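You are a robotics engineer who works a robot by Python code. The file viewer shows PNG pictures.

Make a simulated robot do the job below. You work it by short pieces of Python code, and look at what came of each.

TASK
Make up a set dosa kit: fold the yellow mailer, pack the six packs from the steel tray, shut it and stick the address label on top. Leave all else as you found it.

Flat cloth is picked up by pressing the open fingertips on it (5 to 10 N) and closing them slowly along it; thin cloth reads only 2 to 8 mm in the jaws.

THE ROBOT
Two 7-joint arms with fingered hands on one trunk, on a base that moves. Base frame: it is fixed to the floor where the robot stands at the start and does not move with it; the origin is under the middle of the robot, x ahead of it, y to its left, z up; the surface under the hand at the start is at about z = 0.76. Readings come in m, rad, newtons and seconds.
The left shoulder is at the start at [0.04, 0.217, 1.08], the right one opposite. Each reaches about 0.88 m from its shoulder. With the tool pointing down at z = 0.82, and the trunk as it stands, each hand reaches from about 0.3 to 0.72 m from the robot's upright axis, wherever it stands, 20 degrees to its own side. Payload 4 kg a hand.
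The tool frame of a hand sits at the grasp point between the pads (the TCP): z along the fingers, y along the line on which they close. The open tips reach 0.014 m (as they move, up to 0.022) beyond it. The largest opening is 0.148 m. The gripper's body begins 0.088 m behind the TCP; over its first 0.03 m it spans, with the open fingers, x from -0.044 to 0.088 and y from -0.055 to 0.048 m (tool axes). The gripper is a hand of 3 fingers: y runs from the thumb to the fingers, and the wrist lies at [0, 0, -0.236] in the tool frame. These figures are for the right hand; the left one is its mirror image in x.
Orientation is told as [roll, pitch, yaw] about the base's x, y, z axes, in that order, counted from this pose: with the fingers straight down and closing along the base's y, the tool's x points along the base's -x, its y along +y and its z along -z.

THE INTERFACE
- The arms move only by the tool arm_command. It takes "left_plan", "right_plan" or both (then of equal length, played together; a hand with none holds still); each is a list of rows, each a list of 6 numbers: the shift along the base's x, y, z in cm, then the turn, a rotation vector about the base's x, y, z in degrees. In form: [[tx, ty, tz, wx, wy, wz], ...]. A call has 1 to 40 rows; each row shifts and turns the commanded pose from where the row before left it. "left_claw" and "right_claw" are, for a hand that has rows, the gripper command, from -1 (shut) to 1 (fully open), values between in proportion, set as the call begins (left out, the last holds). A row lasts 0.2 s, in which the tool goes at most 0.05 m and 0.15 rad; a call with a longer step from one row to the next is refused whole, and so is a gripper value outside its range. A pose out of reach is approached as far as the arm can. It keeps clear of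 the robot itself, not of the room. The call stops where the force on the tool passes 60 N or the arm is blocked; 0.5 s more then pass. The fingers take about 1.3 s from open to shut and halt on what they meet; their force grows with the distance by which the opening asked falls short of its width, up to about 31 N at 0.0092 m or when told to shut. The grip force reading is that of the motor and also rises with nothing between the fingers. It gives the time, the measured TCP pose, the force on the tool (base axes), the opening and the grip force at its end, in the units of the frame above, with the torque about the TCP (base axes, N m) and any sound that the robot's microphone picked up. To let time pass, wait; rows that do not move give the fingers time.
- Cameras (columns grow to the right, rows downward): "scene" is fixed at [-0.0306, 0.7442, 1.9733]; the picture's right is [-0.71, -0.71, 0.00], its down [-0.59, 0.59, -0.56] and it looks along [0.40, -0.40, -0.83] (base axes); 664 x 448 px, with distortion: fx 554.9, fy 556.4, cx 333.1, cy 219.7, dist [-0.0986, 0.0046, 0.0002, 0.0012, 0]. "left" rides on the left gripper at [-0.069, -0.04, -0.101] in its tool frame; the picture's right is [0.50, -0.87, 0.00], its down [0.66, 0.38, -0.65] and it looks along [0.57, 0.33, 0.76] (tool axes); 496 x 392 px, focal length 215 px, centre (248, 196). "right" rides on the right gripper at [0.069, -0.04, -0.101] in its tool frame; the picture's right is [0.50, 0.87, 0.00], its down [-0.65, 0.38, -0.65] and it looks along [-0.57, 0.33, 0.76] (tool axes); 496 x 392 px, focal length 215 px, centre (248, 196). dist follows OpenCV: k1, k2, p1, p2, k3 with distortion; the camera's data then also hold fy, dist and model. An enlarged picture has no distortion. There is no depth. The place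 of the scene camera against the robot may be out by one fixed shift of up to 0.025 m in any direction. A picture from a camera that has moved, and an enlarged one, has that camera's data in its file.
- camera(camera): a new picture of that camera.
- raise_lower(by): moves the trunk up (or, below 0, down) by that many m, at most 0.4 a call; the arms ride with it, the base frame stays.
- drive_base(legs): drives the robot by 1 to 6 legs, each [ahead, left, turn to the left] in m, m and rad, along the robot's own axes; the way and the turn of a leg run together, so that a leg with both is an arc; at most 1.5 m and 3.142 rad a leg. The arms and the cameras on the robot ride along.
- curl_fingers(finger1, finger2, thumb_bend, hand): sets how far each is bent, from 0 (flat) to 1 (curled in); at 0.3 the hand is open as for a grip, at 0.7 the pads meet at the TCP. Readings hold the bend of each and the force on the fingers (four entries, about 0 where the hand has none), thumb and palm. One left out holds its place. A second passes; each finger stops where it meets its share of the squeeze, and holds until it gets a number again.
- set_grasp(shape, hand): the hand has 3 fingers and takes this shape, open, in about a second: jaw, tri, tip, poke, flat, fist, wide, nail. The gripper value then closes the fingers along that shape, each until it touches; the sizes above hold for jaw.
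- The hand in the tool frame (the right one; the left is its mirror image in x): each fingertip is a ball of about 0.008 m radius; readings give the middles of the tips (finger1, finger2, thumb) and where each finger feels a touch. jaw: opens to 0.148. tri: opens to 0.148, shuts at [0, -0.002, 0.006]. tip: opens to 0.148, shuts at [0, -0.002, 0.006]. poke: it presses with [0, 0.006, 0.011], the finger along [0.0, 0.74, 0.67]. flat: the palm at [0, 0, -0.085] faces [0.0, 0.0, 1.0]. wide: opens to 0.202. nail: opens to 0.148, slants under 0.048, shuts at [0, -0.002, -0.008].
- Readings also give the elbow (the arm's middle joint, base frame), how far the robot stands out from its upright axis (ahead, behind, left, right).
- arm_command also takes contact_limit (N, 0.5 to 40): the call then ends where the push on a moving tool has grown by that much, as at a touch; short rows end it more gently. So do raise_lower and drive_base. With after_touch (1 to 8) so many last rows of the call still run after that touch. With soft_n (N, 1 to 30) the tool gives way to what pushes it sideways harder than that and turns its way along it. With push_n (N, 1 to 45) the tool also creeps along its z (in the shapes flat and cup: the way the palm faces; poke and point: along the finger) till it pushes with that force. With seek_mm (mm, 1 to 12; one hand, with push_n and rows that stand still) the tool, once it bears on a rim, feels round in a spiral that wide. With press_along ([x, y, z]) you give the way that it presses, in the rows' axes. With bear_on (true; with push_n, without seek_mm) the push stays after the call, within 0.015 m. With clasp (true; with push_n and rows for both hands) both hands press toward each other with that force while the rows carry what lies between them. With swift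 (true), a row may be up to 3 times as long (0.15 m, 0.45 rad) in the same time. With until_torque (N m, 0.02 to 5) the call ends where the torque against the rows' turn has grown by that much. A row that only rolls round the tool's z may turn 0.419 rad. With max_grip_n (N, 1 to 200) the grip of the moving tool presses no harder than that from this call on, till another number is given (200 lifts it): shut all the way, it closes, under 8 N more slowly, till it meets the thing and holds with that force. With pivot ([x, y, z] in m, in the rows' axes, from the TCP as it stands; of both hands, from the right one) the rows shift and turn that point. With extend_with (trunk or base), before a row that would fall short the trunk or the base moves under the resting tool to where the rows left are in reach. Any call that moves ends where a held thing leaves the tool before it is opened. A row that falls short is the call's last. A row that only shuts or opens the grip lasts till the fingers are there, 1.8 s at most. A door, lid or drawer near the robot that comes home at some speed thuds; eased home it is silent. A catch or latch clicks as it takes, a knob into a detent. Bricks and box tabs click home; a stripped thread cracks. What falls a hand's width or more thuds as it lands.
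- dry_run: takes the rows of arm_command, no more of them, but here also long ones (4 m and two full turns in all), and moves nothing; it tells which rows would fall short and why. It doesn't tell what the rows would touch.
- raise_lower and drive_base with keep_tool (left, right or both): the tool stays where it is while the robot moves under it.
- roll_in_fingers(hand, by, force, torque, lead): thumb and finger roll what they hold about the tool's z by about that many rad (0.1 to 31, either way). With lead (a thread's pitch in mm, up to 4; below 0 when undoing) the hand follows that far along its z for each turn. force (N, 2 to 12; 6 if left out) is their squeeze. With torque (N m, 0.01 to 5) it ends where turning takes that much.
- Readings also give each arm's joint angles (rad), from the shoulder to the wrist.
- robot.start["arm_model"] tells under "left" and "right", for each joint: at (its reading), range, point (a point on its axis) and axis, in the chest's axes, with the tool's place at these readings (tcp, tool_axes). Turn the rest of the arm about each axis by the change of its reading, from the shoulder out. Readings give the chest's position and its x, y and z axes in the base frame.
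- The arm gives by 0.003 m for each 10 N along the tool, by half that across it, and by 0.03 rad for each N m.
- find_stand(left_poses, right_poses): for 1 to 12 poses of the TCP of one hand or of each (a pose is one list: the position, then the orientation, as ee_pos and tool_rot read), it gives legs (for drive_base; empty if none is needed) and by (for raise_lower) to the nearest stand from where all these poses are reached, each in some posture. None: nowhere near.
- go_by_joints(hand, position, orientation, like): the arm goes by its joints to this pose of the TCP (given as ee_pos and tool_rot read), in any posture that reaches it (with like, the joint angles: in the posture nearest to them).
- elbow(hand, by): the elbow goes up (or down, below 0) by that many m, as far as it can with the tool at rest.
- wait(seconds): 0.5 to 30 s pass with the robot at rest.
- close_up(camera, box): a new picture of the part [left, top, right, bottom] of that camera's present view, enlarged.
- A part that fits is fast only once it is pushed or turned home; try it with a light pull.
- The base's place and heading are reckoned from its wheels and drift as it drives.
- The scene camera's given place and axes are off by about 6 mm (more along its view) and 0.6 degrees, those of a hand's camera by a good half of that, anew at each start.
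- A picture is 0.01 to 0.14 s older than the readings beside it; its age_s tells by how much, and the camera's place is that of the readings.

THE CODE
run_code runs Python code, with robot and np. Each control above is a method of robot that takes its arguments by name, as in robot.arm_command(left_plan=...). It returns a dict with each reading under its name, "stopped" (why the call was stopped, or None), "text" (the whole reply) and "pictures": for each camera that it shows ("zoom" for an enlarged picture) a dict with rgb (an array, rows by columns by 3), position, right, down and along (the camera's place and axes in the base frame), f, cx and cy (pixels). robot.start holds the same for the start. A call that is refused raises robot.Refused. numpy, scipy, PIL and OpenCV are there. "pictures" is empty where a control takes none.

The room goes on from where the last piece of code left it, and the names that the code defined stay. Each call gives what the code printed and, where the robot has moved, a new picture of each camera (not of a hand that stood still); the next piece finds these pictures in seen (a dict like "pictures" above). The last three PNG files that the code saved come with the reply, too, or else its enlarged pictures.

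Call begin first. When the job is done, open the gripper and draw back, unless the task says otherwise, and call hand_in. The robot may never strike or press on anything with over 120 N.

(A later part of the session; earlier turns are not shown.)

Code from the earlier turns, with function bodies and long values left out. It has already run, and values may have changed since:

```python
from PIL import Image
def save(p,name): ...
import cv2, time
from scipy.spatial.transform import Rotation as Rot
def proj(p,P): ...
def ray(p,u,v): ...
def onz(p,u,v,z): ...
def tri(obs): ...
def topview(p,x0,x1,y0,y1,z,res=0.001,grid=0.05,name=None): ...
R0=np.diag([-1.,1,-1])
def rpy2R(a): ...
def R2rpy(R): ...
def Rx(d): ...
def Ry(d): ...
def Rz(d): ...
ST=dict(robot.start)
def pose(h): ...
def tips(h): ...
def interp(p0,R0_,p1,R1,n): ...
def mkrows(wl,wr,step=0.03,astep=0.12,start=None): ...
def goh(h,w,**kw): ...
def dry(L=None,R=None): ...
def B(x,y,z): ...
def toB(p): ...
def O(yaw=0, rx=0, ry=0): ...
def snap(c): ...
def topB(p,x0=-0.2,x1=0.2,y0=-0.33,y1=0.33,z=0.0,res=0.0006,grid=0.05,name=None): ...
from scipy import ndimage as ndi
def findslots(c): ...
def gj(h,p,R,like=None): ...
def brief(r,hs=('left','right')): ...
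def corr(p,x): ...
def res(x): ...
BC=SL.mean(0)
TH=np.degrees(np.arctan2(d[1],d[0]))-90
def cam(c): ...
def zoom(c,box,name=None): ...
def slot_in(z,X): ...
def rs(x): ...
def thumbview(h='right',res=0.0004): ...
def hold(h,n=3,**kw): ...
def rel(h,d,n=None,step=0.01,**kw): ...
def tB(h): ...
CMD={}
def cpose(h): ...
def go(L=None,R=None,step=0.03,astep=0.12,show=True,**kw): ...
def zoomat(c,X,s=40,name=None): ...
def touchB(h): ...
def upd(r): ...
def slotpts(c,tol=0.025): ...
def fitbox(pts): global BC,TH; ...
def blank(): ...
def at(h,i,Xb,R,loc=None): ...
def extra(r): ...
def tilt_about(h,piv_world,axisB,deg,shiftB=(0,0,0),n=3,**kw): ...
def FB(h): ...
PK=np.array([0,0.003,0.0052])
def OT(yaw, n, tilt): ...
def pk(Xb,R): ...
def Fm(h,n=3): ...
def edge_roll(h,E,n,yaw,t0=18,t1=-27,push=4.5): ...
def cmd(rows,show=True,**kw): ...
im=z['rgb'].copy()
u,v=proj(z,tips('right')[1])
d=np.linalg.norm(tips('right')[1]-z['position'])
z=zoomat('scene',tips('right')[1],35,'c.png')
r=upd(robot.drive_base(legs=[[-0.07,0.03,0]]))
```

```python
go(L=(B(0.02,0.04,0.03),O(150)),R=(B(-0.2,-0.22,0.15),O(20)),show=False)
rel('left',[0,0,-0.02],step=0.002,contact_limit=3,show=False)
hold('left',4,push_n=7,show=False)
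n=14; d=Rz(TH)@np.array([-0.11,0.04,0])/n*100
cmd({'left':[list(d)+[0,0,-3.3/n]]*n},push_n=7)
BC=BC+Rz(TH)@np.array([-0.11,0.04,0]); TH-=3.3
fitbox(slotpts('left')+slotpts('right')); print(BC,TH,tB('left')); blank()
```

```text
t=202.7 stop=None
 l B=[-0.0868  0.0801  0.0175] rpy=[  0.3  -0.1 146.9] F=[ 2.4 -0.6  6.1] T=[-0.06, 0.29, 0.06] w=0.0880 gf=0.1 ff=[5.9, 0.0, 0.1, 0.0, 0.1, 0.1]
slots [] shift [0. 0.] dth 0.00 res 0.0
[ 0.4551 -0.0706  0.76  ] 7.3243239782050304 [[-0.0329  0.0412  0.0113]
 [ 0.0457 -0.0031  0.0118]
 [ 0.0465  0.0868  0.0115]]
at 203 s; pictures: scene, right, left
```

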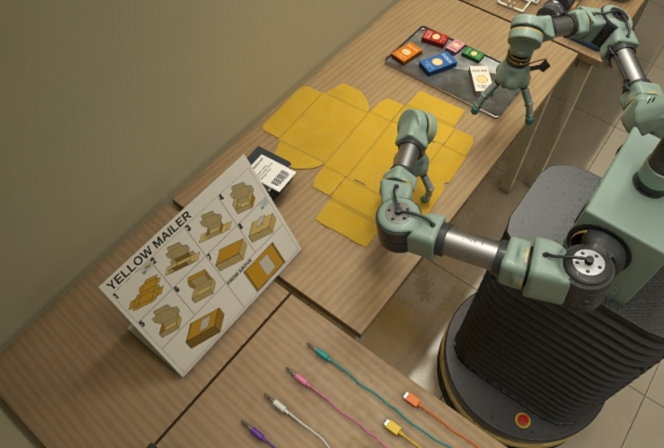

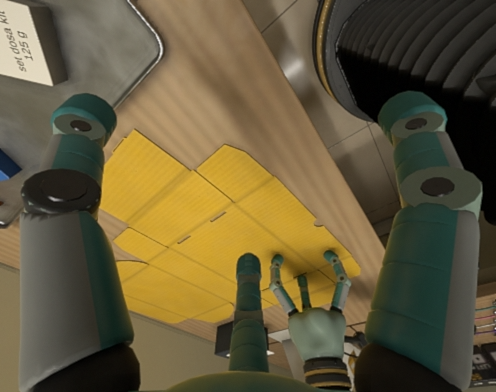

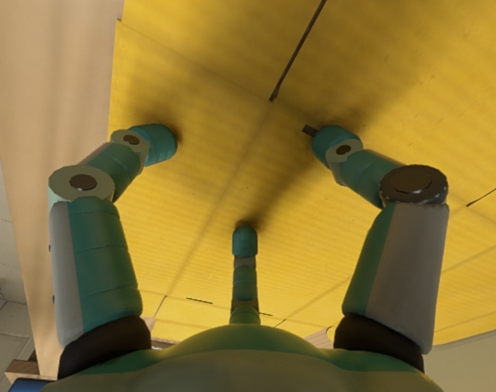

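```python
rel('left',[0,0,0.04],show=False)
BC=np.array([0.5706,-0.0897,0.76]);TH=10.6
topB(cam('right'),-0.3,0.3,z=0.003,name='a.png')
```

```text
at 205 s; pictures: scene, left, a.png
```

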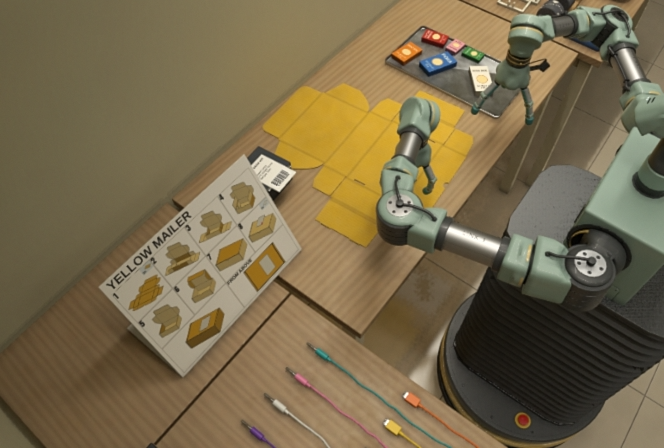

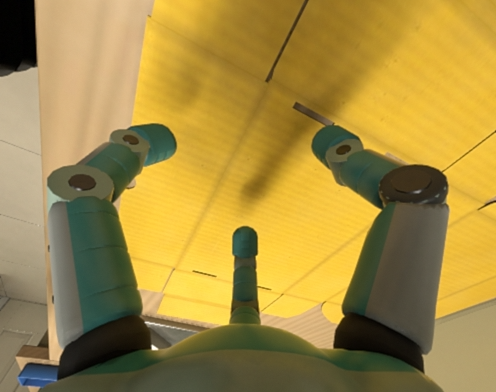

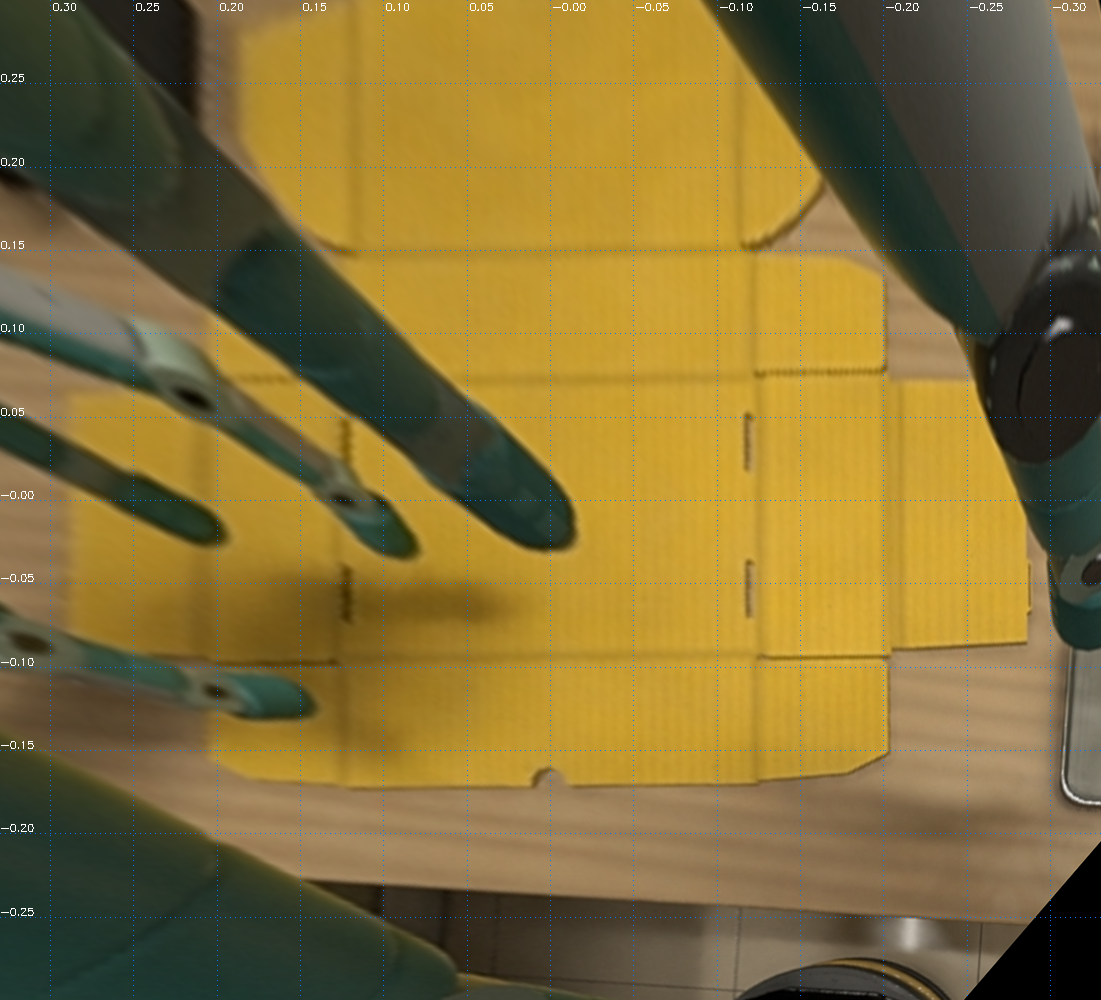

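```python
BC=B(-0.010,0.001,0)
go(L=(B(-0.03,0.22,0.12),O(90)),R=(B(-0.03,-0.22,0.12),O(90)),show=False)
fitbox(slotpts('left')+slotpts('right'))
upd(robot.set_grasp(shape='poke',hand='right'));upd(robot.set_grasp(shape='poke',hand='left'))
Ro=OT(90,(-1,0),10)
dry(L=[pk((0.1,0.25,0.06),Ro),pk((0.1,0.25,0.009),Ro)],R=[pk((0.1,-0.25,0.06),Ro),pk((0.1,-0.25,0.009),Ro)])
zoom('scene',[230,70,480,250],'a.png')
p=cam('left'); topB(p,-0.05,0.35,0.05,0.5,z=0.0,name='b.png')
```

```text
slots [1, 3, 1, 2, 3] shift [0.0013 0.002 ] dth 0.73 res 0.001
every row is in reach
left fingertips at the last pose, as now bent (base frame): [[0.594, 0.188, 0.803], [0.601, 0.16, 0.803], [0.609, 0.176, 0.769]]
right fingertips at the last pose, as now bent (base frame): [[0.702, -0.334, 0.804], [0.695, -0.303, 0.804], [0.714, -0.315, 0.769]]
at 212 s; pictures: scene, right, left, a.png, b.png
```

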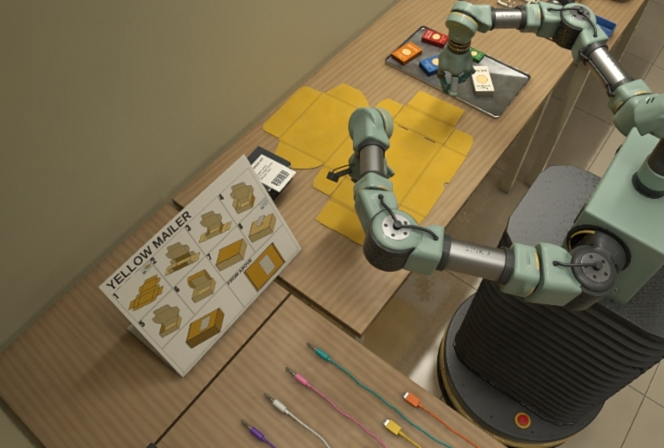

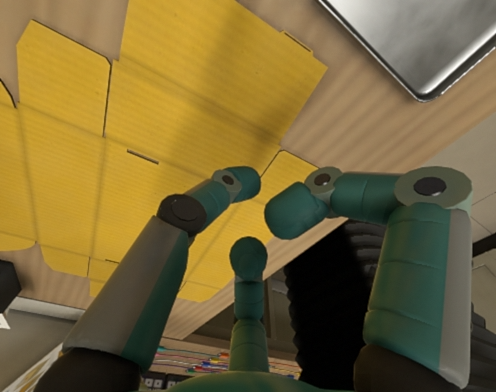

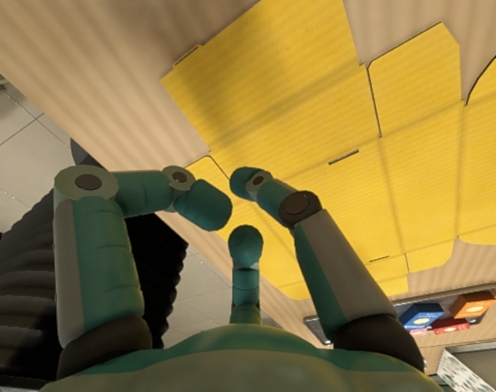

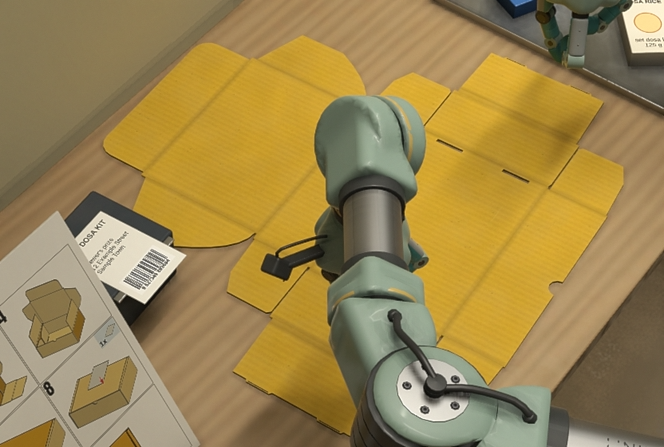

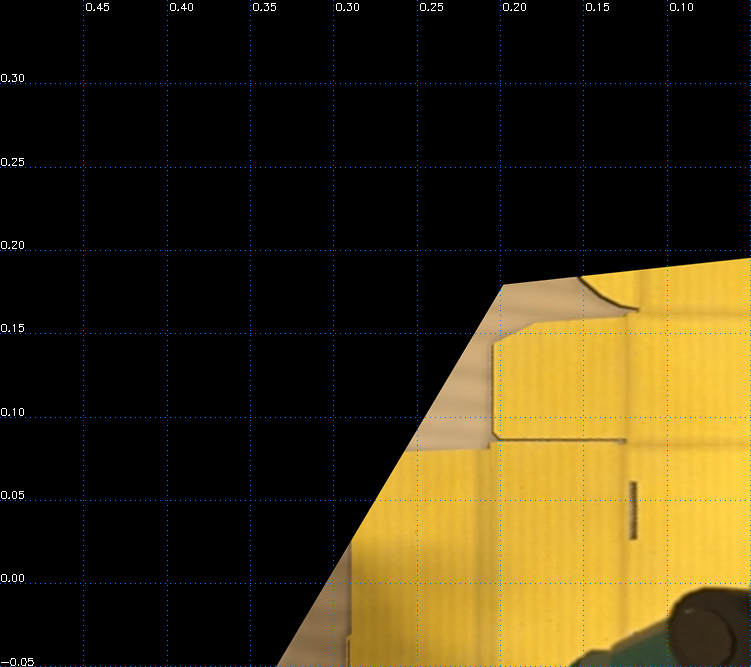

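```python
go(L=pk((0.1,0.245,0.06),Ro),R=pk((0.1,-0.25,0.06),Ro),show=False)
go(L=pk((0.1,0.245,0.016),Ro),R=pk((0.1,-0.25,0.016),Ro),show=False)
for h in('left','right'):
    rel(h,[0,0,-0.014],step=0.001,contact_limit=1.5,show=False); print(tB(h)[2],touchB(h)[2],FB(h)); rel(h,[0,0,0.0006],show=False)
n=24
dl=Rz(TH)@np.array([-0.0925-0.013,0.018,0])/n*100; dr=Rz(TH)@np.array([-0.1275-0.013,0.018,0])/n*100
cmd({'left':[list(dl)+[0,0,0]]*n,'right':[list(dr)+[0,0,0]]*n})
print(tB('left')[2],tB('right')[2])
```

```text
[0.1012 0.2452 0.0094] [0.1007 0.2442 0.0004] [-0.1375 -0.6864  0.1   ]
[ 0.1047 -0.2485  0.01  ] [ 0.1054 -0.2501 -0.0001] [-0.0591 -0.8041  0.1   ]
t=226.0 stop=None
 l B=[-0.0051  0.2643  0.0175] rpy=[-10.4  -0.1  89.7] F=[ 1.8 -0.7  2.9] T=[-0.01, -0.04, 0.01] w=0.0002 gf=0.0 ff=[0.0, 0.0, 0.0, 0.1, 4.0, 0.0]
 r B=[-0.0374 -0.2309  0.0164] rpy=[-10.   -0.1  90. ] F=[ 1.  -0.5  2. ] T=[-0.03, -0.01, 0.02] w=0.0000 gf=0.0 ff=[0.0, 0.0, 0.0, 0.0, 3.2, 0.1]
[-0.0039  0.2645  0.0114] [-0.0371 -0.2304  0.0107]
at 226 s; pictures: scene, right, left
```

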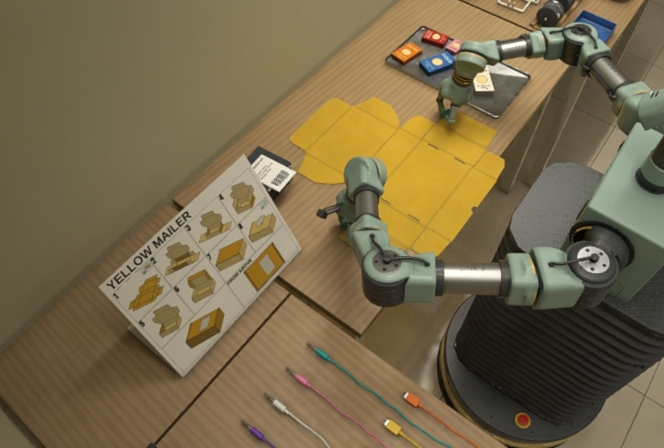

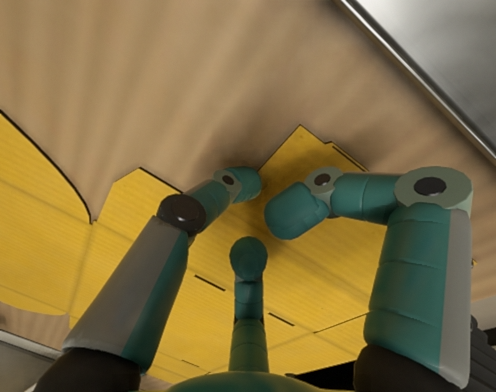

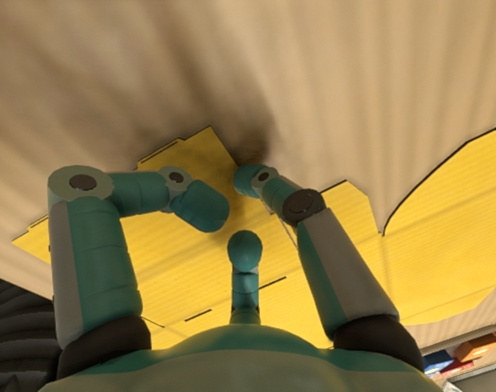

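```python
d=Rz(TH)@np.array([0.006,0,0.02])*100/2
cmd({'left':[list(d)+[0,0,0]]*2,'right':[list(d)+[0,0,0]]*2},show=False)
BC=B(-0.11,0.018,0);TH-=3.8
go(L=(B(0.0,0.17,0.12),O(130)),R=(B(-0.03,-0.2,0.12),O(30)),show=False)
upd(robot.set_grasp(shape='jaw',hand='left'))
fitbox(slotpts('left')+slotpts('right')); print(BC,TH)
topB(cam('right'),-0.25,0.35,z=0.003,name='a.png')
```

```text
slots [0, 1, 3, 0, 1, 3] shift [0.0089 0.0023] dth -0.09 res 0.0014
[ 0.4586 -0.0889  0.76  ] 7.436164671938826
at 231 s; pictures: scene, right, left, a.png
```

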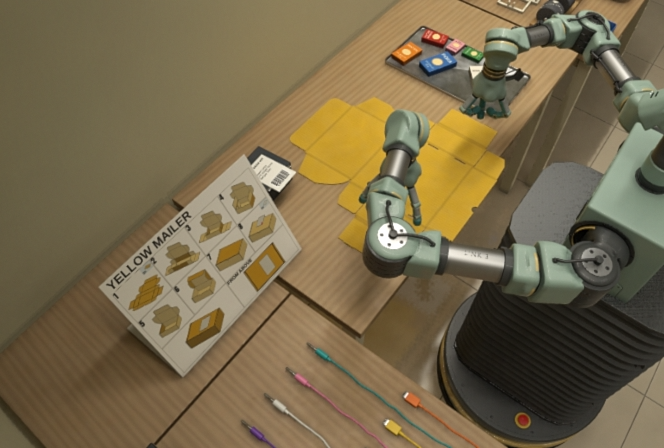

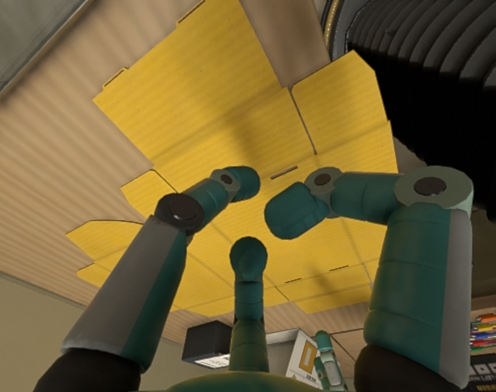

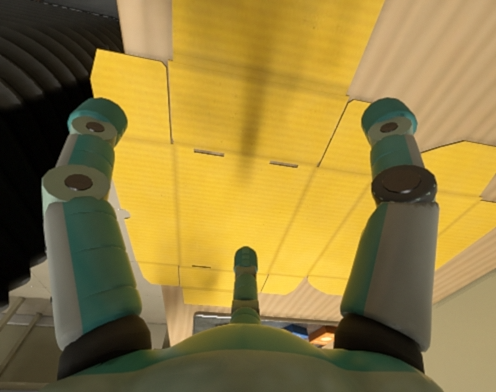

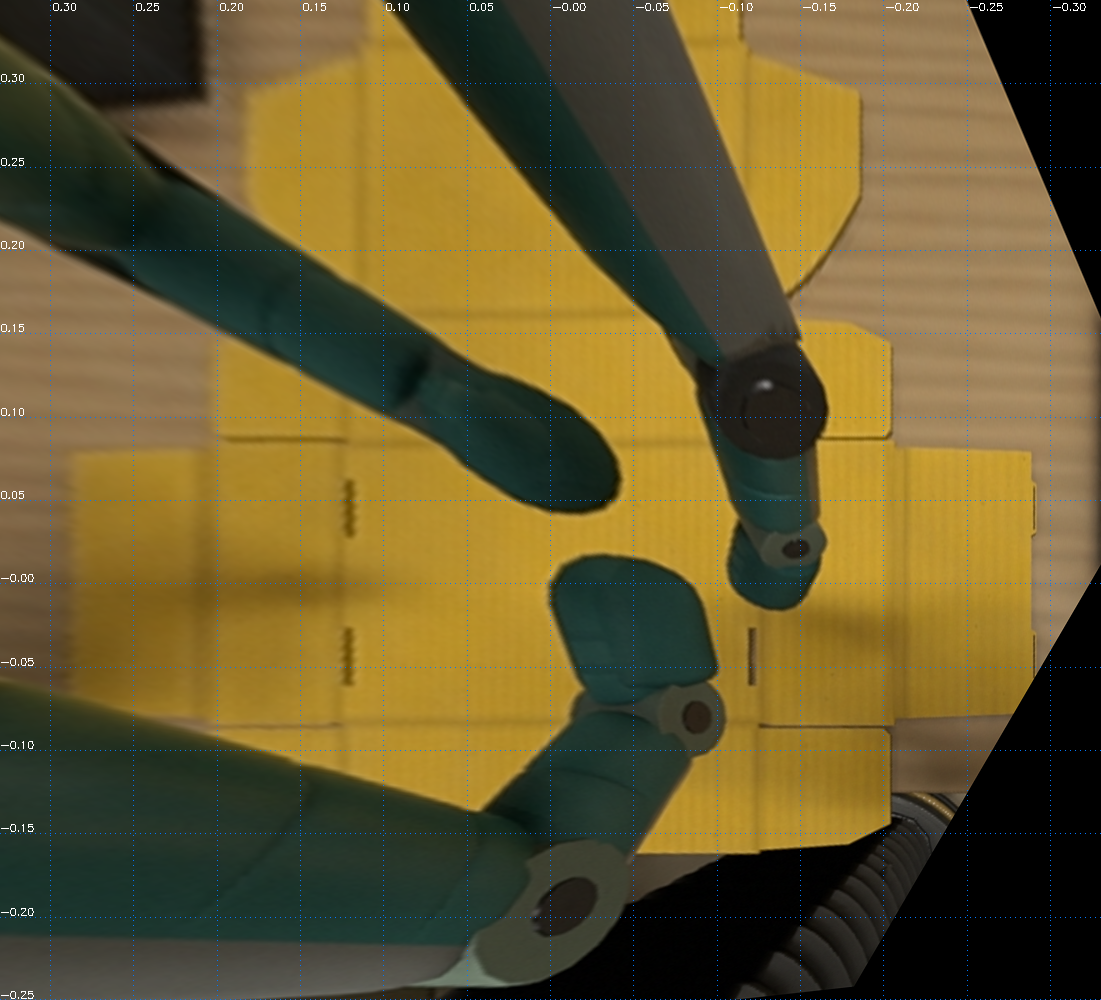

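```python
def zoomB(c,x0,x1,y0,y1,z=0.0033,res=0.0002,grid=0.01,name=None):
    p=cam(c); H,W=p['rgb'].shape[:2]
    uv=np.array([proj(p,B(x,y,z)) for x in(x0,x1) for y in(y0,y1)])
    box=[max(0,uv[:,0].min()),max(0,uv[:,1].min()),min(W,uv[:,0].max()),min(H,uv[:,1].max())]
    zz=zoom(c,box); return topB(zz,x0,x1,y0,y1,z,res,grid,name)
go(R=(B(0.05,-0.26,0.12),O(20)),show=False)
upd(robot.set_grasp(shape='wide',hand='right'))
fitbox(slotpts('right'))
zoomB('right',0.02,0.20,-0.23,-0.09,name='a.png')
zoomB('right',0.17,0.41,-0.2,-0.08,res=0.00025,name='b.png')
zoomB('right',-0.01,0.1,-0.31,-0.11,res=0.0002,name='c.png');
```

```text
slots [0, 2, 3] shift [0.0008 0.0025] dth -0.14 res 0.001
at 233 s; pictures: scene, right, a.png, b.png, c.png
```

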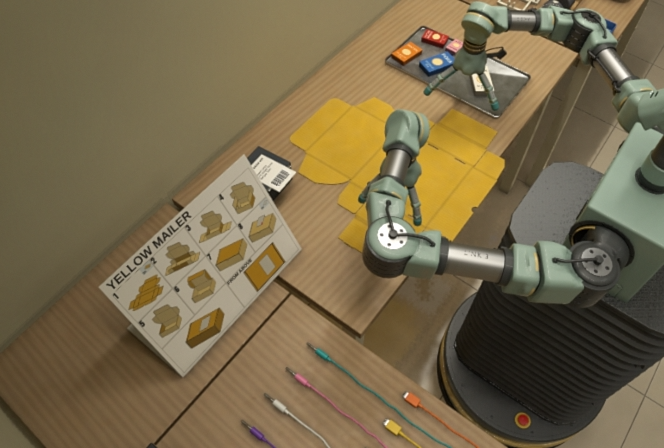

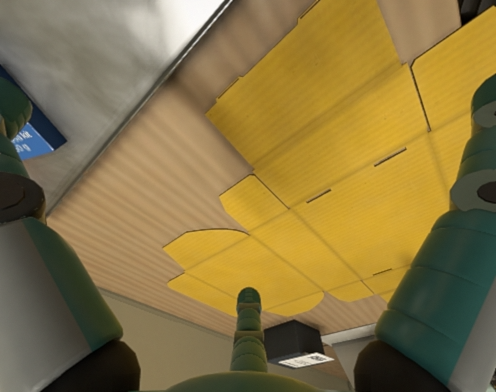

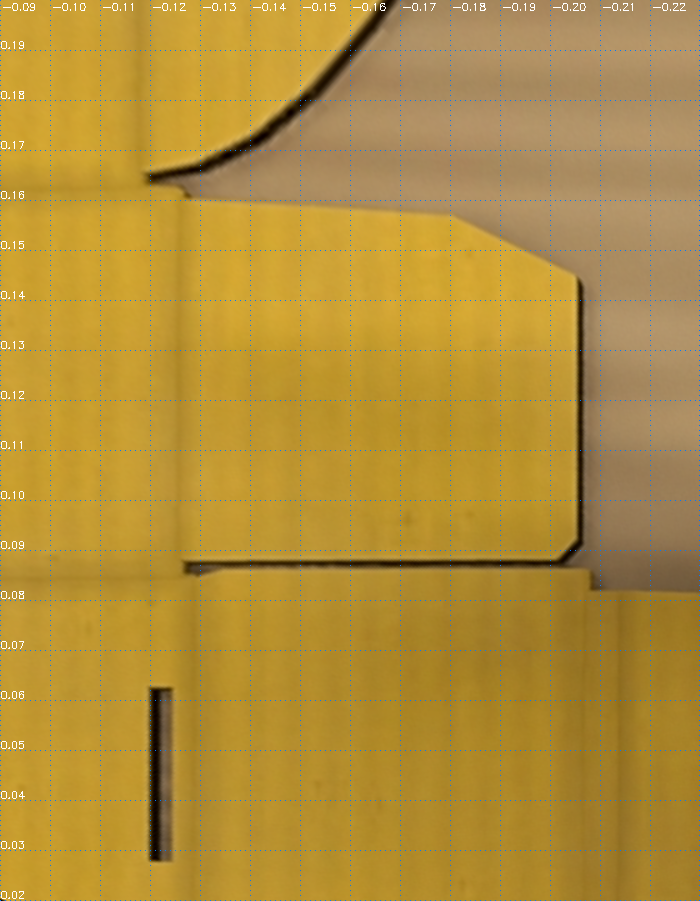

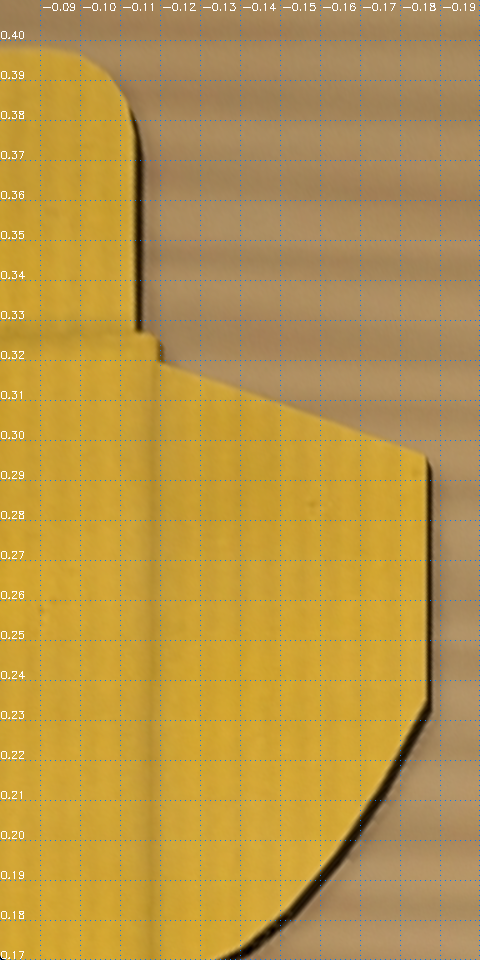

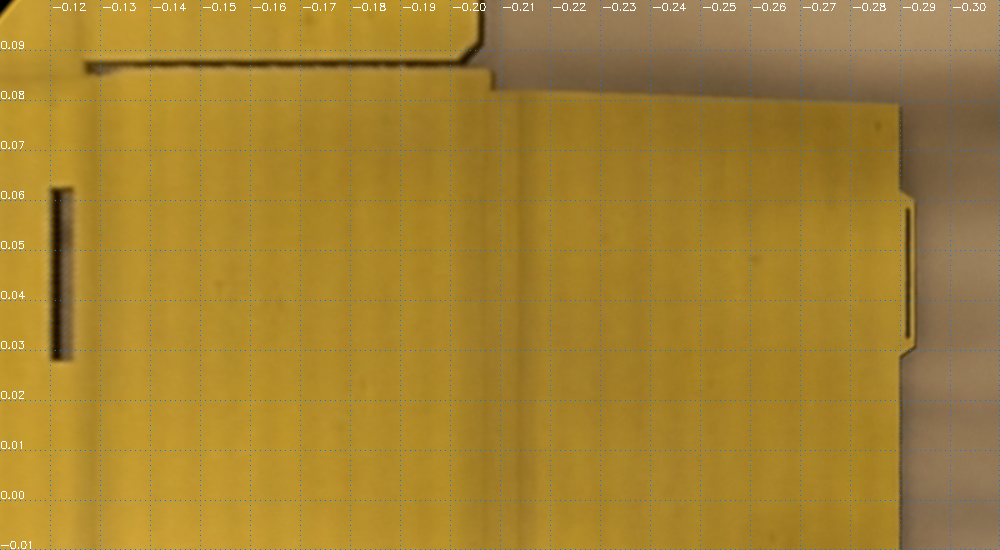

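```python
ANG=dict(front=0,back=0,lid=0,tuck=0,wingL=0,wingR=0,earFL=0,earFR=0,earBL=0,earBR=0,sideL=0,sideR=0,spL=0,spR=0,inL=0,inR=0)
ZH=0.0015
def hingeT(pt,ax,deg):
    R=Rot.from_rotvec(np.array(ax,float)*np.radians(deg)).as_matrix(); T=np.eye(4); T[:3,:3]=R; pt=np.array(pt,float); T[:3,3]=pt-R@pt; return T
def panels(A=None):
    A={**ANG,**(A or {})}; P={}; T={}
    def add(n,Tm,poly): T[n]=Tm; q=np.array([[x,y,ZH,1] for x,y in poly]); P[n]=(q@Tm.T)[:,:3]
    I=np.eye(4)
    add('floor',I,[(-.0843,-.1278),(-.0843,.1278),(.0843,.1278),(.0843,-.1278)])
    Tf=hingeT((-.0843,0,ZH),(0,1,0),A['front']); add('front',Tf,[(-.0843,-.125),(-.162,-.125),(-.162,-.011),(-.152,0),(-.162,.011),(-.162,.125),(-.0843,.125)])
    Tb=hingeT((.0843,0,ZH),(0,-1,0),A['back']); add('back',Tb,[(.0843,-.125),(.162,-.125),(.162,.125),(.0843,.125)])
    Tl=Tb@hingeT((.162,0,ZH),(0,-1,0),A['lid']); add('lid',Tl,[(.162,-.1172),(.326,-.1172),(.326,.1172),(.162,.1172)])
    add('tuck',Tl@hingeT((.326,0,ZH),(0,-1,0),A['tuck']),[(.326,-.113),(.378,-.113),(.392,-.107),(.398,-.093),(.398,.093),(.392,.107),(.378,.113),(.326,.113)])
    for s,n in((1,'L'),(-1,'R')):
        add('wing'+n,Tl@hingeT((0,s*.1172,ZH),(s,0,0),A['wing'+n]),[(x,s*y) for x,y in[(.165,.1172),(.169,.134),(.181,.151),(.205,.170),(.234,.186),(.296,.186),(.319,.1172)]])
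        for f,m,Tw in((-1,'F',Tf),(1,'B',Tb)):
            add('ear'+m+n,Tw@hingeT((0,s*.125,ZH),(s,0,0),A['ear'+m+n]),[(f*x,s*y) for x,y in[(.0875,.125),(.0875,.201),(.091,.205),(.144,.205),(.157,.18),(.160,.125)]])
        Ts=hingeT((0,s*.1278,ZH),(s,0,0),A['side'+n]); add('side'+n,Ts,[(-.086,s*.1278),(-.086,s*.2058),(.086,s*.2058),(.086,s*.1278)])
        Tp=Ts@hingeT((0,s*.2058,ZH),(s,0,0),A['sp'+n]); add('sp'+n,Tp,[(-.0815,s*.2058),(-.0815,s*.2132),(.0815,s*.2132),(.0815,s*.2058)])
        add('in'+n,Tp@hingeT((0,s*.2132,ZH),(s,0,0),A['in'+n]),[(-.0815,s*.2132),(-.079,s*.289),(.079,s*.289),(.0815,s*.2132)])
    return P,T
def overlay(p,A=None,name=None,only=None,scale=1):
    im=cv2.resize(p['rgb'],None,fx=scale,fy=scale,interpolation=cv2.INTER_CUBIC)
    for n,q in panels(A)[0].items():
        if only and not any(n.startswith(o) for o in only): continue
        W=q@Rz(TH).T+BC
        for a,b in zip(W,np.roll(W,-1,0)):
            L=np.linspace(a,b,12); ok=((L-p['position'])@p['along'])>0.02
            uv=(proj(p,L[ok])+0.5)*scale-0.5
            if len(uv)>1: cv2.polylines(im,[np.round(np.clip(uv,-5000,5000)*8).astype(np.int32)],False,(0,60,255),1,cv2.LINE_AA,3)
    if name: Image.fromarray(im).save(name)
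    return im
def press(h,Xb,R,claw,n=15):
    goh(h,(B(Xb[0],Xb[1],0.032),R),show=False,**{h+'_claw':claw})
    rel(h,[0,0,-0.022],step=0.002,contact_limit=3,show=False)
    hold(h,5,push_n=n,bear_on=True,show=False); print(h,'holds',tB(h).tolist(),np.round(FB(h),1))
go(R=(B(-0.05,-0.22,0.14),O(20)),show=False); upd(robot.set_grasp(shape='poke',hand='right'))
go(L=(B(0.035,0.08,0.08),O(150)),left_claw=-0.2,show=False)
press('left',(0.035,0.08),O(150),-0.2)
go(R=[(B(-0.10,-0.2,0.14),O(120)),(B(-0.14,-0.15,0.12),O(200)),(B(-0.17,-0.1,0.08),O(268))])
print(ST['right_joint angles'])
Rf=OT(268,(1,0),-12)
dry(R=[pk((-0.185,-0.1,0.03),Rf),pk((-0.185,-0.1,-0.02),Rf),pk((-0.158,-0.1,-0.02),Rf),pk((-0.13,-0.1,0.045),Rf),pk((-0.06,-0.1,0.06),Rf)])
```

```text
left holds [[-0.0034, 0.0814, 0.0116], [0.0519, 0.0489, 0.0109], [0.0527, 0.1128, 0.0111]] [-0.9  2.2 15.5]
t=251.8 stop=None
 r B=[-0.1747 -0.1041  0.0796] rpy=[ -0.1  -0.1 -92.1] F=[-0.  -0.2  0.7] T=[-0.02, 0.02, -0.02] w=0.0000 gf=0.0 ff=[0.1, 0.0, 0.0, 0.0, 0.0, 0.0]
[1.791, 0.567, -1.834, 2.405, -2.026, 1.6, -1.77]
right hand would fall short: row 1, 2 (row 1: joint 4 at its end (1 is at the shoulder); short by 0.018 m and 0.087 rad; another posture of the arm reaches the last pose; with extend_with the robot looks for a place from which the rows are in reach)
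right fingertips at the last pose, as now bent (base frame): [[0.411, -0.175, 0.858], [0.413, -0.208, 0.858], [0.411, -0.192, 0.818]]
at 252 s; pictures: scene, right, left
```

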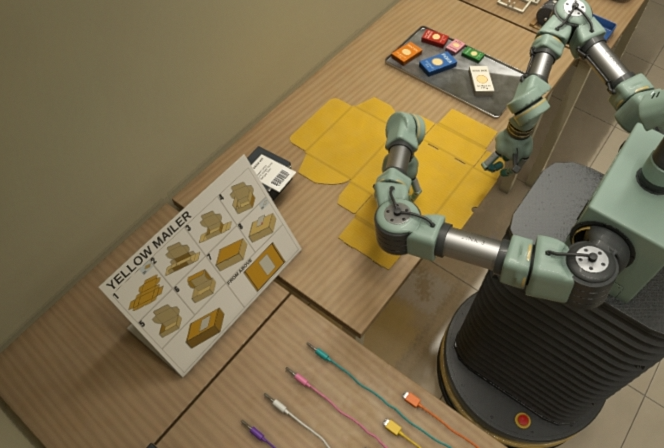

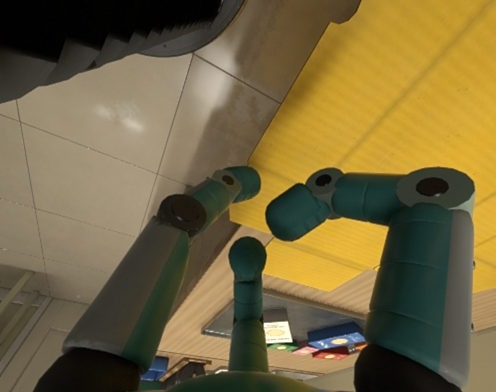

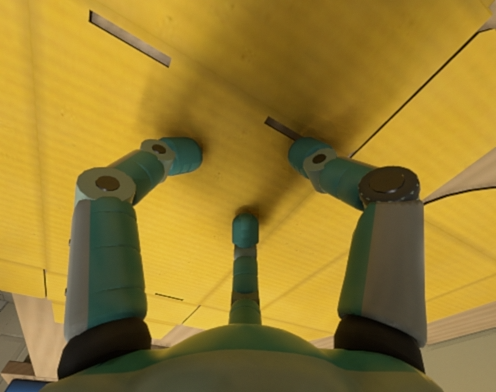

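```python
def settle(h,tol=0.0015):
    # in free air only: make the measured pose meet the aim
    if h not in CMD: return
    tgt=CMD[h]
    for k in range(2):
        p,R=pose(h)
        if np.linalg.norm(p-tgt[0])<tol and Rot.from_matrix(R@tgt[1].T).magnitude()<0.012: return
        ps=[]
        for j in range(2): hold(h,2,show=False); ps.append(pose(h)[0])
        p=np.mean(ps,0); R=pose(h)[1]
        if np.linalg.norm(p-tgt[0])<tol and Rot.from_matrix(R@tgt[1].T).magnitude()<0.012: return
        CMD[h]=(p,R); goh(h,tgt,show=False)
def mv(h,w,**kw):
    r=goh(h,w,show=False,**kw)
    if not r['stopped']: settle(h)
    return r
Rf=OT(268,(1,0),-3)
mv('right',[pk((-0.182,-0.1,0.03),Rf),pk((-0.182,-0.1,-0.018),Rf)]); print(tB('right'),FB('right'))
r=rel('right',[0.022,0,0],step=0.002,contact_limit=2); print(tB('right'),touchB('right'))
def front_pt(th,y):
    t=np.radians(th); u=np.array([-np.cos(t),0,np.sin(t)]); no=np.array([-np.sin(t),0,-np.cos(t)]); H=np.array([-0.0843,y,ZH])
    if th<=42: return H+0.0777*u+0.0014*no+np.array([0.0,0,-0.016])
    return H+0.066*u+0.0112*no
print([np.round(front_pt(t,0),4) for t in(0,20,42,43,60,90,120)])
```

```text
[[-0.176  -0.0832  0.0199]
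 [-0.1778 -0.1163  0.0205]
 [-0.1838 -0.0996 -0.0192]] [0.0508 0.3968 0.1   ]
t=257.9 stop=None
 r B=[-0.1629 -0.1006 -0.0124] rpy=[  3.   -0.1 -91.9] F=[ 0.7  0.1 -1.4] T=[-0.01, 0.0, 0.03] w=0.0000 gf=0.1 ff=[0.1, 0.0, 0.0, 0.1, 0.0, 0.0]
[[-0.154  -0.084   0.0206]
 [-0.1559 -0.1172  0.0212]
 [-0.1619 -0.1004 -0.0185]] [None, None, None]
[array([-0.162 ,  0.    , -0.0159]), array([-0.1578,  0.    ,  0.0108]), array([-0.143 ,  0.    ,  0.0365]), array([-0.1402,  0.    ,  0.0383]), array([-0.127 ,  0.    ,  0.0531]), array([-0.0955,  0.    ,  0.0675]), array([-0.061 ,  0.    ,  0.0643])]
at 258 s; pictures: scene, right
```

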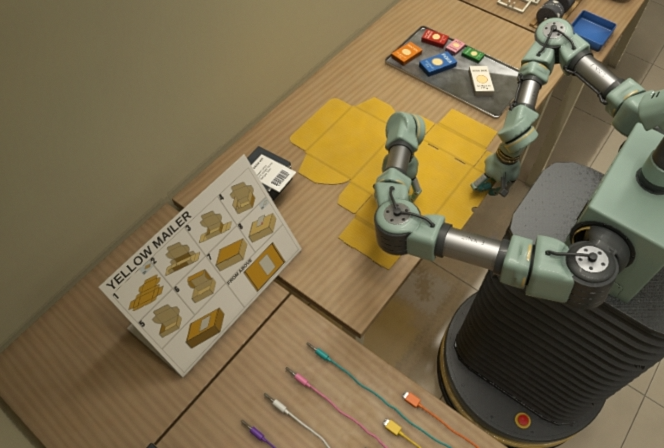

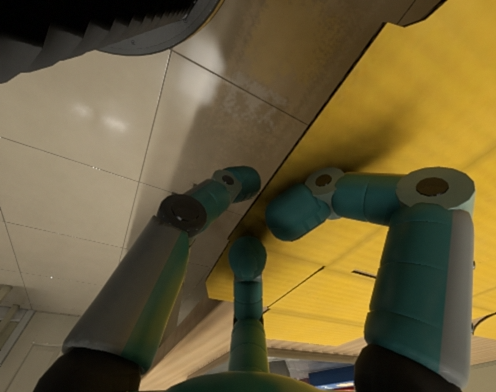

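```python
for th in [0,8,16,24,32,42,51,60]:
    X=front_pt(th,-0.1)+([0.0015,0,0] if th<=42 else 0)
    goh('right',pk(X,Rf),step=0.004,show=False); F=Fm('right',3)
    print(th,tB('right')[2],touchB('right'),np.round(F,1),ST['right_finger forces'][4])
overlay(cam('left'),dict(front=60),'a.png',scale=2);
```

```text
0 [-0.1607 -0.1009 -0.0168] [None, None, None] [-0.6 -0.   0.1] 0.0
8 [-0.1608 -0.098  -0.004 ] [None, None, array([-0.1613, -0.0991,  0.005 ])] [-0.3 -0.3 -1.8] 1.1
16 [-0.1602 -0.1025  0.0052] [None, None, array([-0.16  , -0.1017,  0.0135])] [-1.6  0.  -2.4] 2.5
24 [-0.1581 -0.1006  0.0161] [None, None, array([-0.1588, -0.1004,  0.0241])] [-2.3 -2.  -2.7] 3.7
32 [-0.1521 -0.1027  0.025 ] [None, None, array([-0.1522, -0.1031,  0.0332])] [-2.5 -1.8 -3.5] 4.4
42 [-0.1449 -0.1008  0.0355] [None, None, array([-0.1448, -0.1006,  0.0429])] [-2.9 -3.2 -3.3] 4.1
51 [-0.1376 -0.1017  0.045 ] [None, None, array([-0.1356, -0.1021,  0.0505])] [-1.9 -1.1 -2.9] 4.0
60 [-0.1297 -0.1016  0.0508] [None, None, array([-0.1265, -0.1007,  0.0549])] [-3.5 -1.6 -3.6] 3.9
at 274 s; pictures: scene, right, a.png
```

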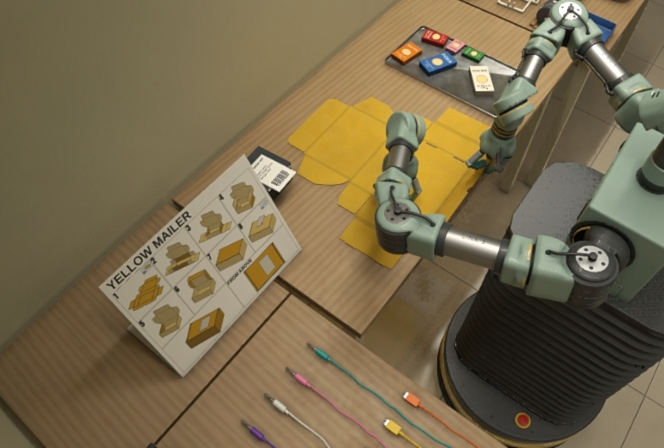

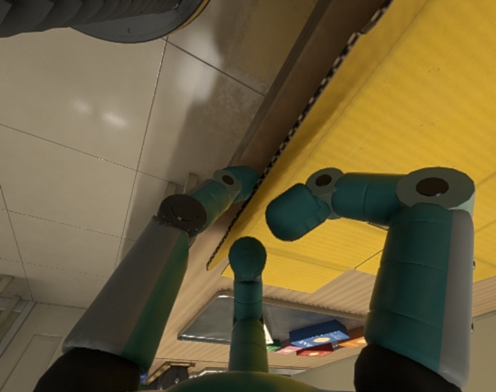

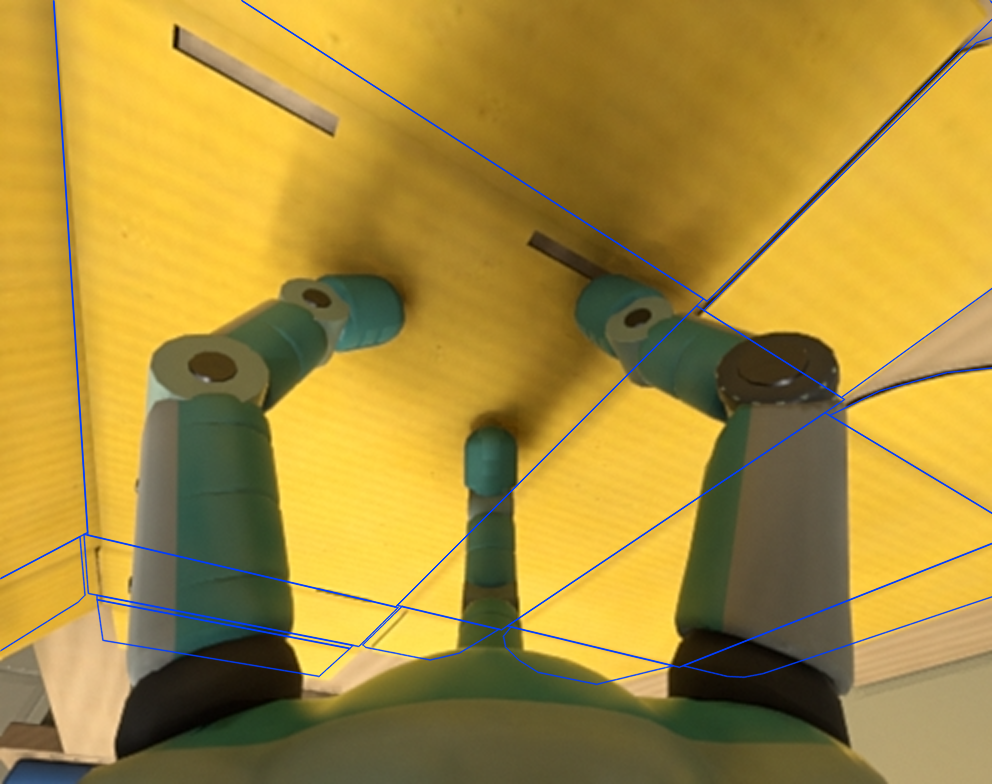

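```python
z=zoom('scene',[370,90,530,230]); overlay(z,dict(front=60),'a.png',scale=1.5)
overlay(cam('right'),dict(front=60),'b.png',scale=2)
print(tB('left'),ST['left_finger forces'],FB('left'))
```

```text
[[-0.0032  0.0798  0.0118]
 [ 0.0541  0.047   0.0115]
 [ 0.0536  0.1134  0.0117]] [7.4, 5.5, 0.0, 0.0, 1.9, 0.0] [ 2.5639 -1.2355 14.6   ]
at 274 s; pictures: a.png, b.png
```

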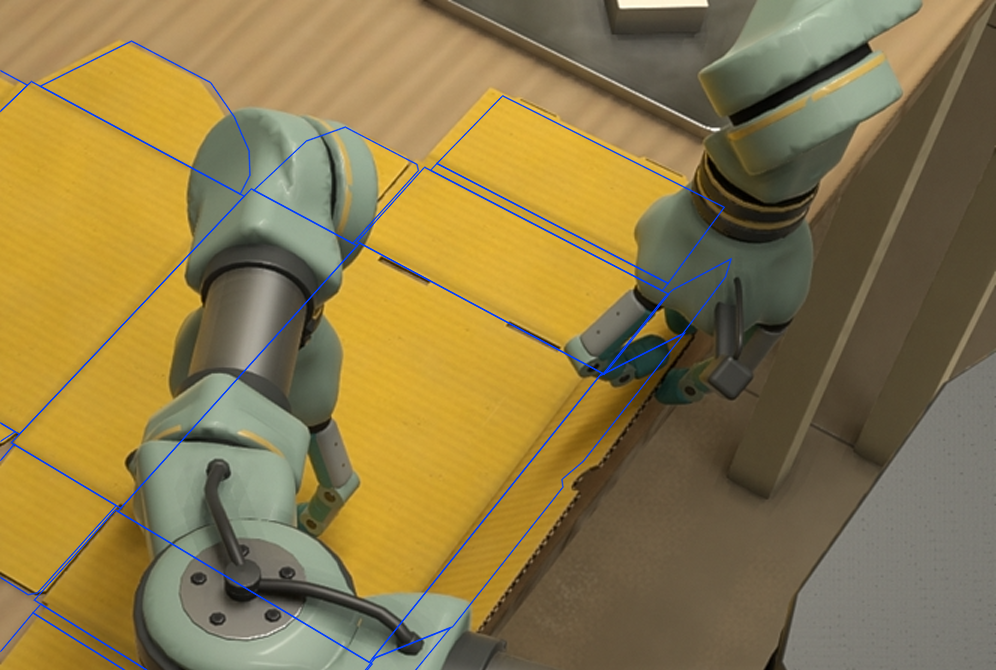

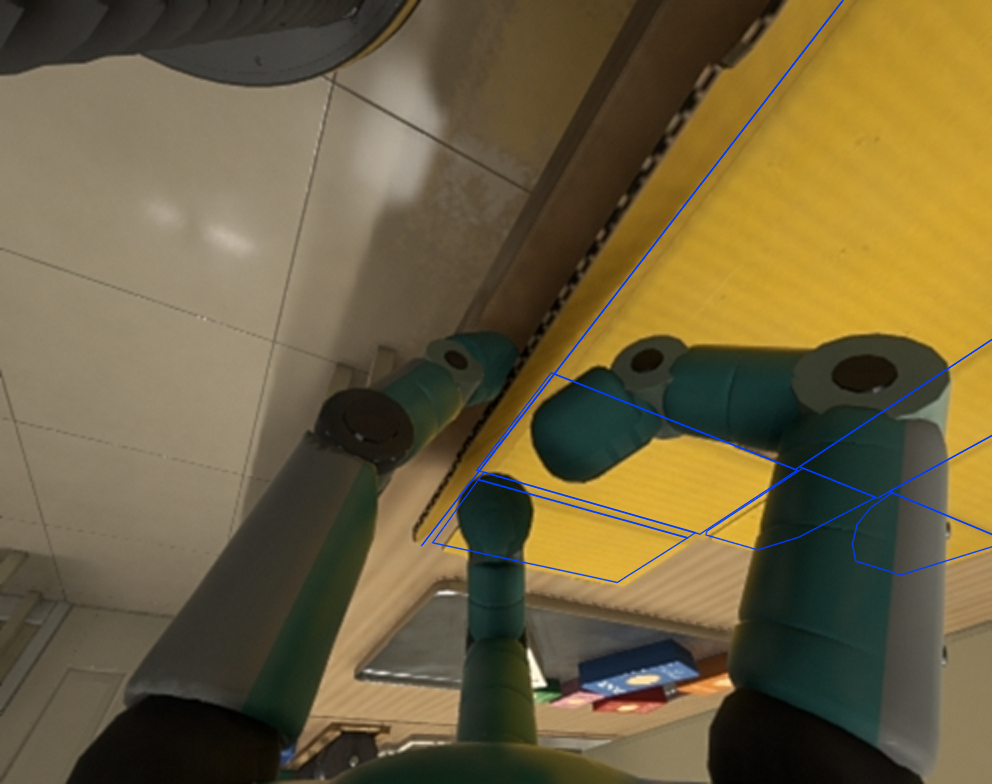

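```python
for th in [51,42,32,24,16]:
    X=front_pt(th,-0.1)+([0.0015,0,0] if th<=42 else 0)
    goh('right',pk(X,Rf),step=0.004,show=False); F=Fm('right',2)
    print(th,tB('right')[2],touchB('right'),np.round(F,1),ST['right_finger forces'][4])
    if ST['right_finger forces'][4]<0.25: break
rel('right',[-0.012,0,0],show=False)
fitbox(slotpts('left')+slotpts('scene'))
z=zoom('scene',[370,90,530,230]); overlay(z,dict(front=25),'a.png',scale=1.5)
```

```text
51 [-0.1361 -0.1024  0.0461] [None, None, array([-0.1334, -0.1023,  0.0515])] [-0.6 -0.  -1.8] 1.9
42 [-0.1445 -0.1018  0.0366] [None, None, array([-0.1423, -0.1015,  0.0426])] [-0.8  0.1 -1.6] 0.7
32 [-0.1519 -0.1027  0.0245] [None, None, None] [0.5 0.2 0.2] 0.0
slots [2, 2, 3] shift [ 0.0041 -0.004 ] dth 0.73 res 0.0012
at 281 s; pictures: scene, right, a.png
```

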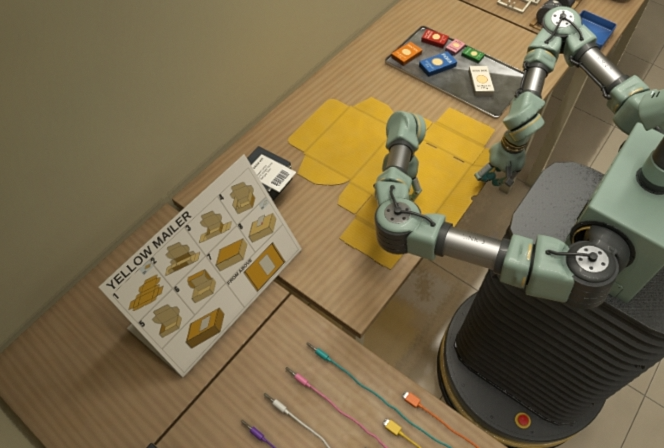

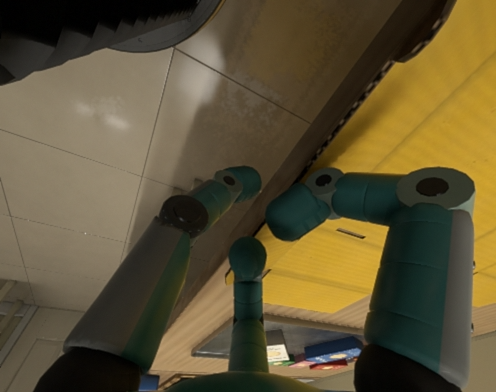

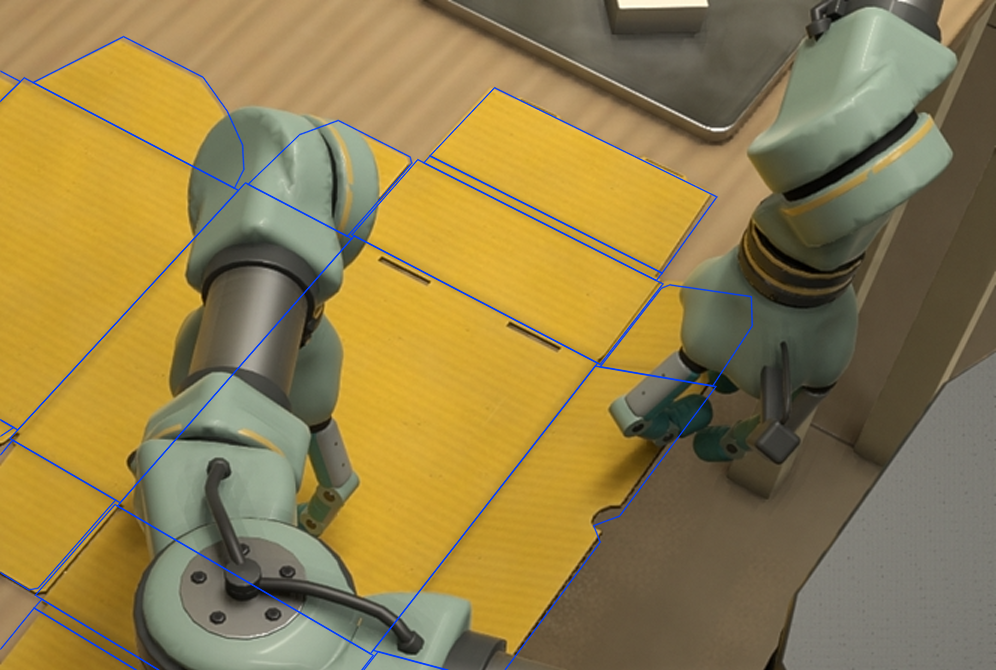

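```python
def lift(h,dz=0.03): 
    CMD.pop(h,None); rel(h,[0,0,dz],show=False)
def edgescore(pics,A,names):
    P=panels(A)[0]; tot=0
    for p in pics:
        if 'g' not in p:
            im=p['rgb'].astype(np.float32); y=im[...,0]+im[...,1]-1.5*im[...,2]; y=cv2.GaussianBlur(y,(0,0),1.2)
            p['g']=(cv2.Sobel(y,cv2.CV_32F,1,0),cv2.Sobel(y,cv2.CV_32F,0,1))
        gx,gy=p['g']; H,W=gx.shape
        for n in names:
            Wd=P[n]@Rz(TH).T+BC
            for a,b in zip(Wd,np.roll(Wd,-1,0)):
                k=max(2,int(np.linalg.norm(a-b)/0.003)); L=np.linspace(a,b,k); uv=proj(p,L); ok=(((L-p['position'])@p['along'])>0.02)&(uv[:,0]>1)&(uv[:,0]<W-2)&(uv[:,1]>1)&(uv[:,1]<H-2)
                if ok.sum()<2: continue
                uv=uv[ok]; d=uv[-1]-uv[0]; d/=np.linalg.norm(d)+1e-9
                v=ndi.map_coordinates(gx,uv.T[::-1],order=1)*-d[1]+ndi.map_coordinates(gy,uv.T[::-1],order=1)*d[0]
                tot+=np.sqrt(np.abs(v)).sum()
    return tot
def fitang(pics,key,names,lo,hi,set_=True):
    a=np.arange(lo,hi,0.5); s=np.array([edgescore(pics,{key:x},names) for x in a]); 
    pk_=[i for i in range(1,len(a)-1) if s[i]>=s[i-1] and s[i]>=s[i+1]]; pk_.sort(key=lambda i:-s[i])
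    print(key,[(a[i],int(s[i]-np.median(s))) for i in pk_[:3]])
    if set_ and pk_: ANG[key]=float(a[pk_[0]])
fitang([z,cam('right')],'front',['front','earFL','earFR'],10,60)
lift('left')
mv('left',(B(0.025,0.045,0.05),O(90)),left_claw=0.6)
press('left',(0.025,0.045),O(90),0.6,28)
fitbox(slotpts('left')+slotpts('right'))
print(ST['left_finger forces']); blank()
```

```text
front [(np.float64(29.0), 547), (np.float64(45.5), 433), (np.float64(41.5), 215)]
left holds [[-0.0096, 0.1033, 0.0112], [-0.0098, -0.0138, 0.0104], [0.0918, 0.044, 0.0102]] [ 0.9  1.9 28.7]
slots [2, 3] shift [-0.001 -0.001] dth 0.61 res 0.0009
[15.8, 10.4, 0.0, 0.0, 3.1, 0.0]
at 293 s; pictures: scene, left
```

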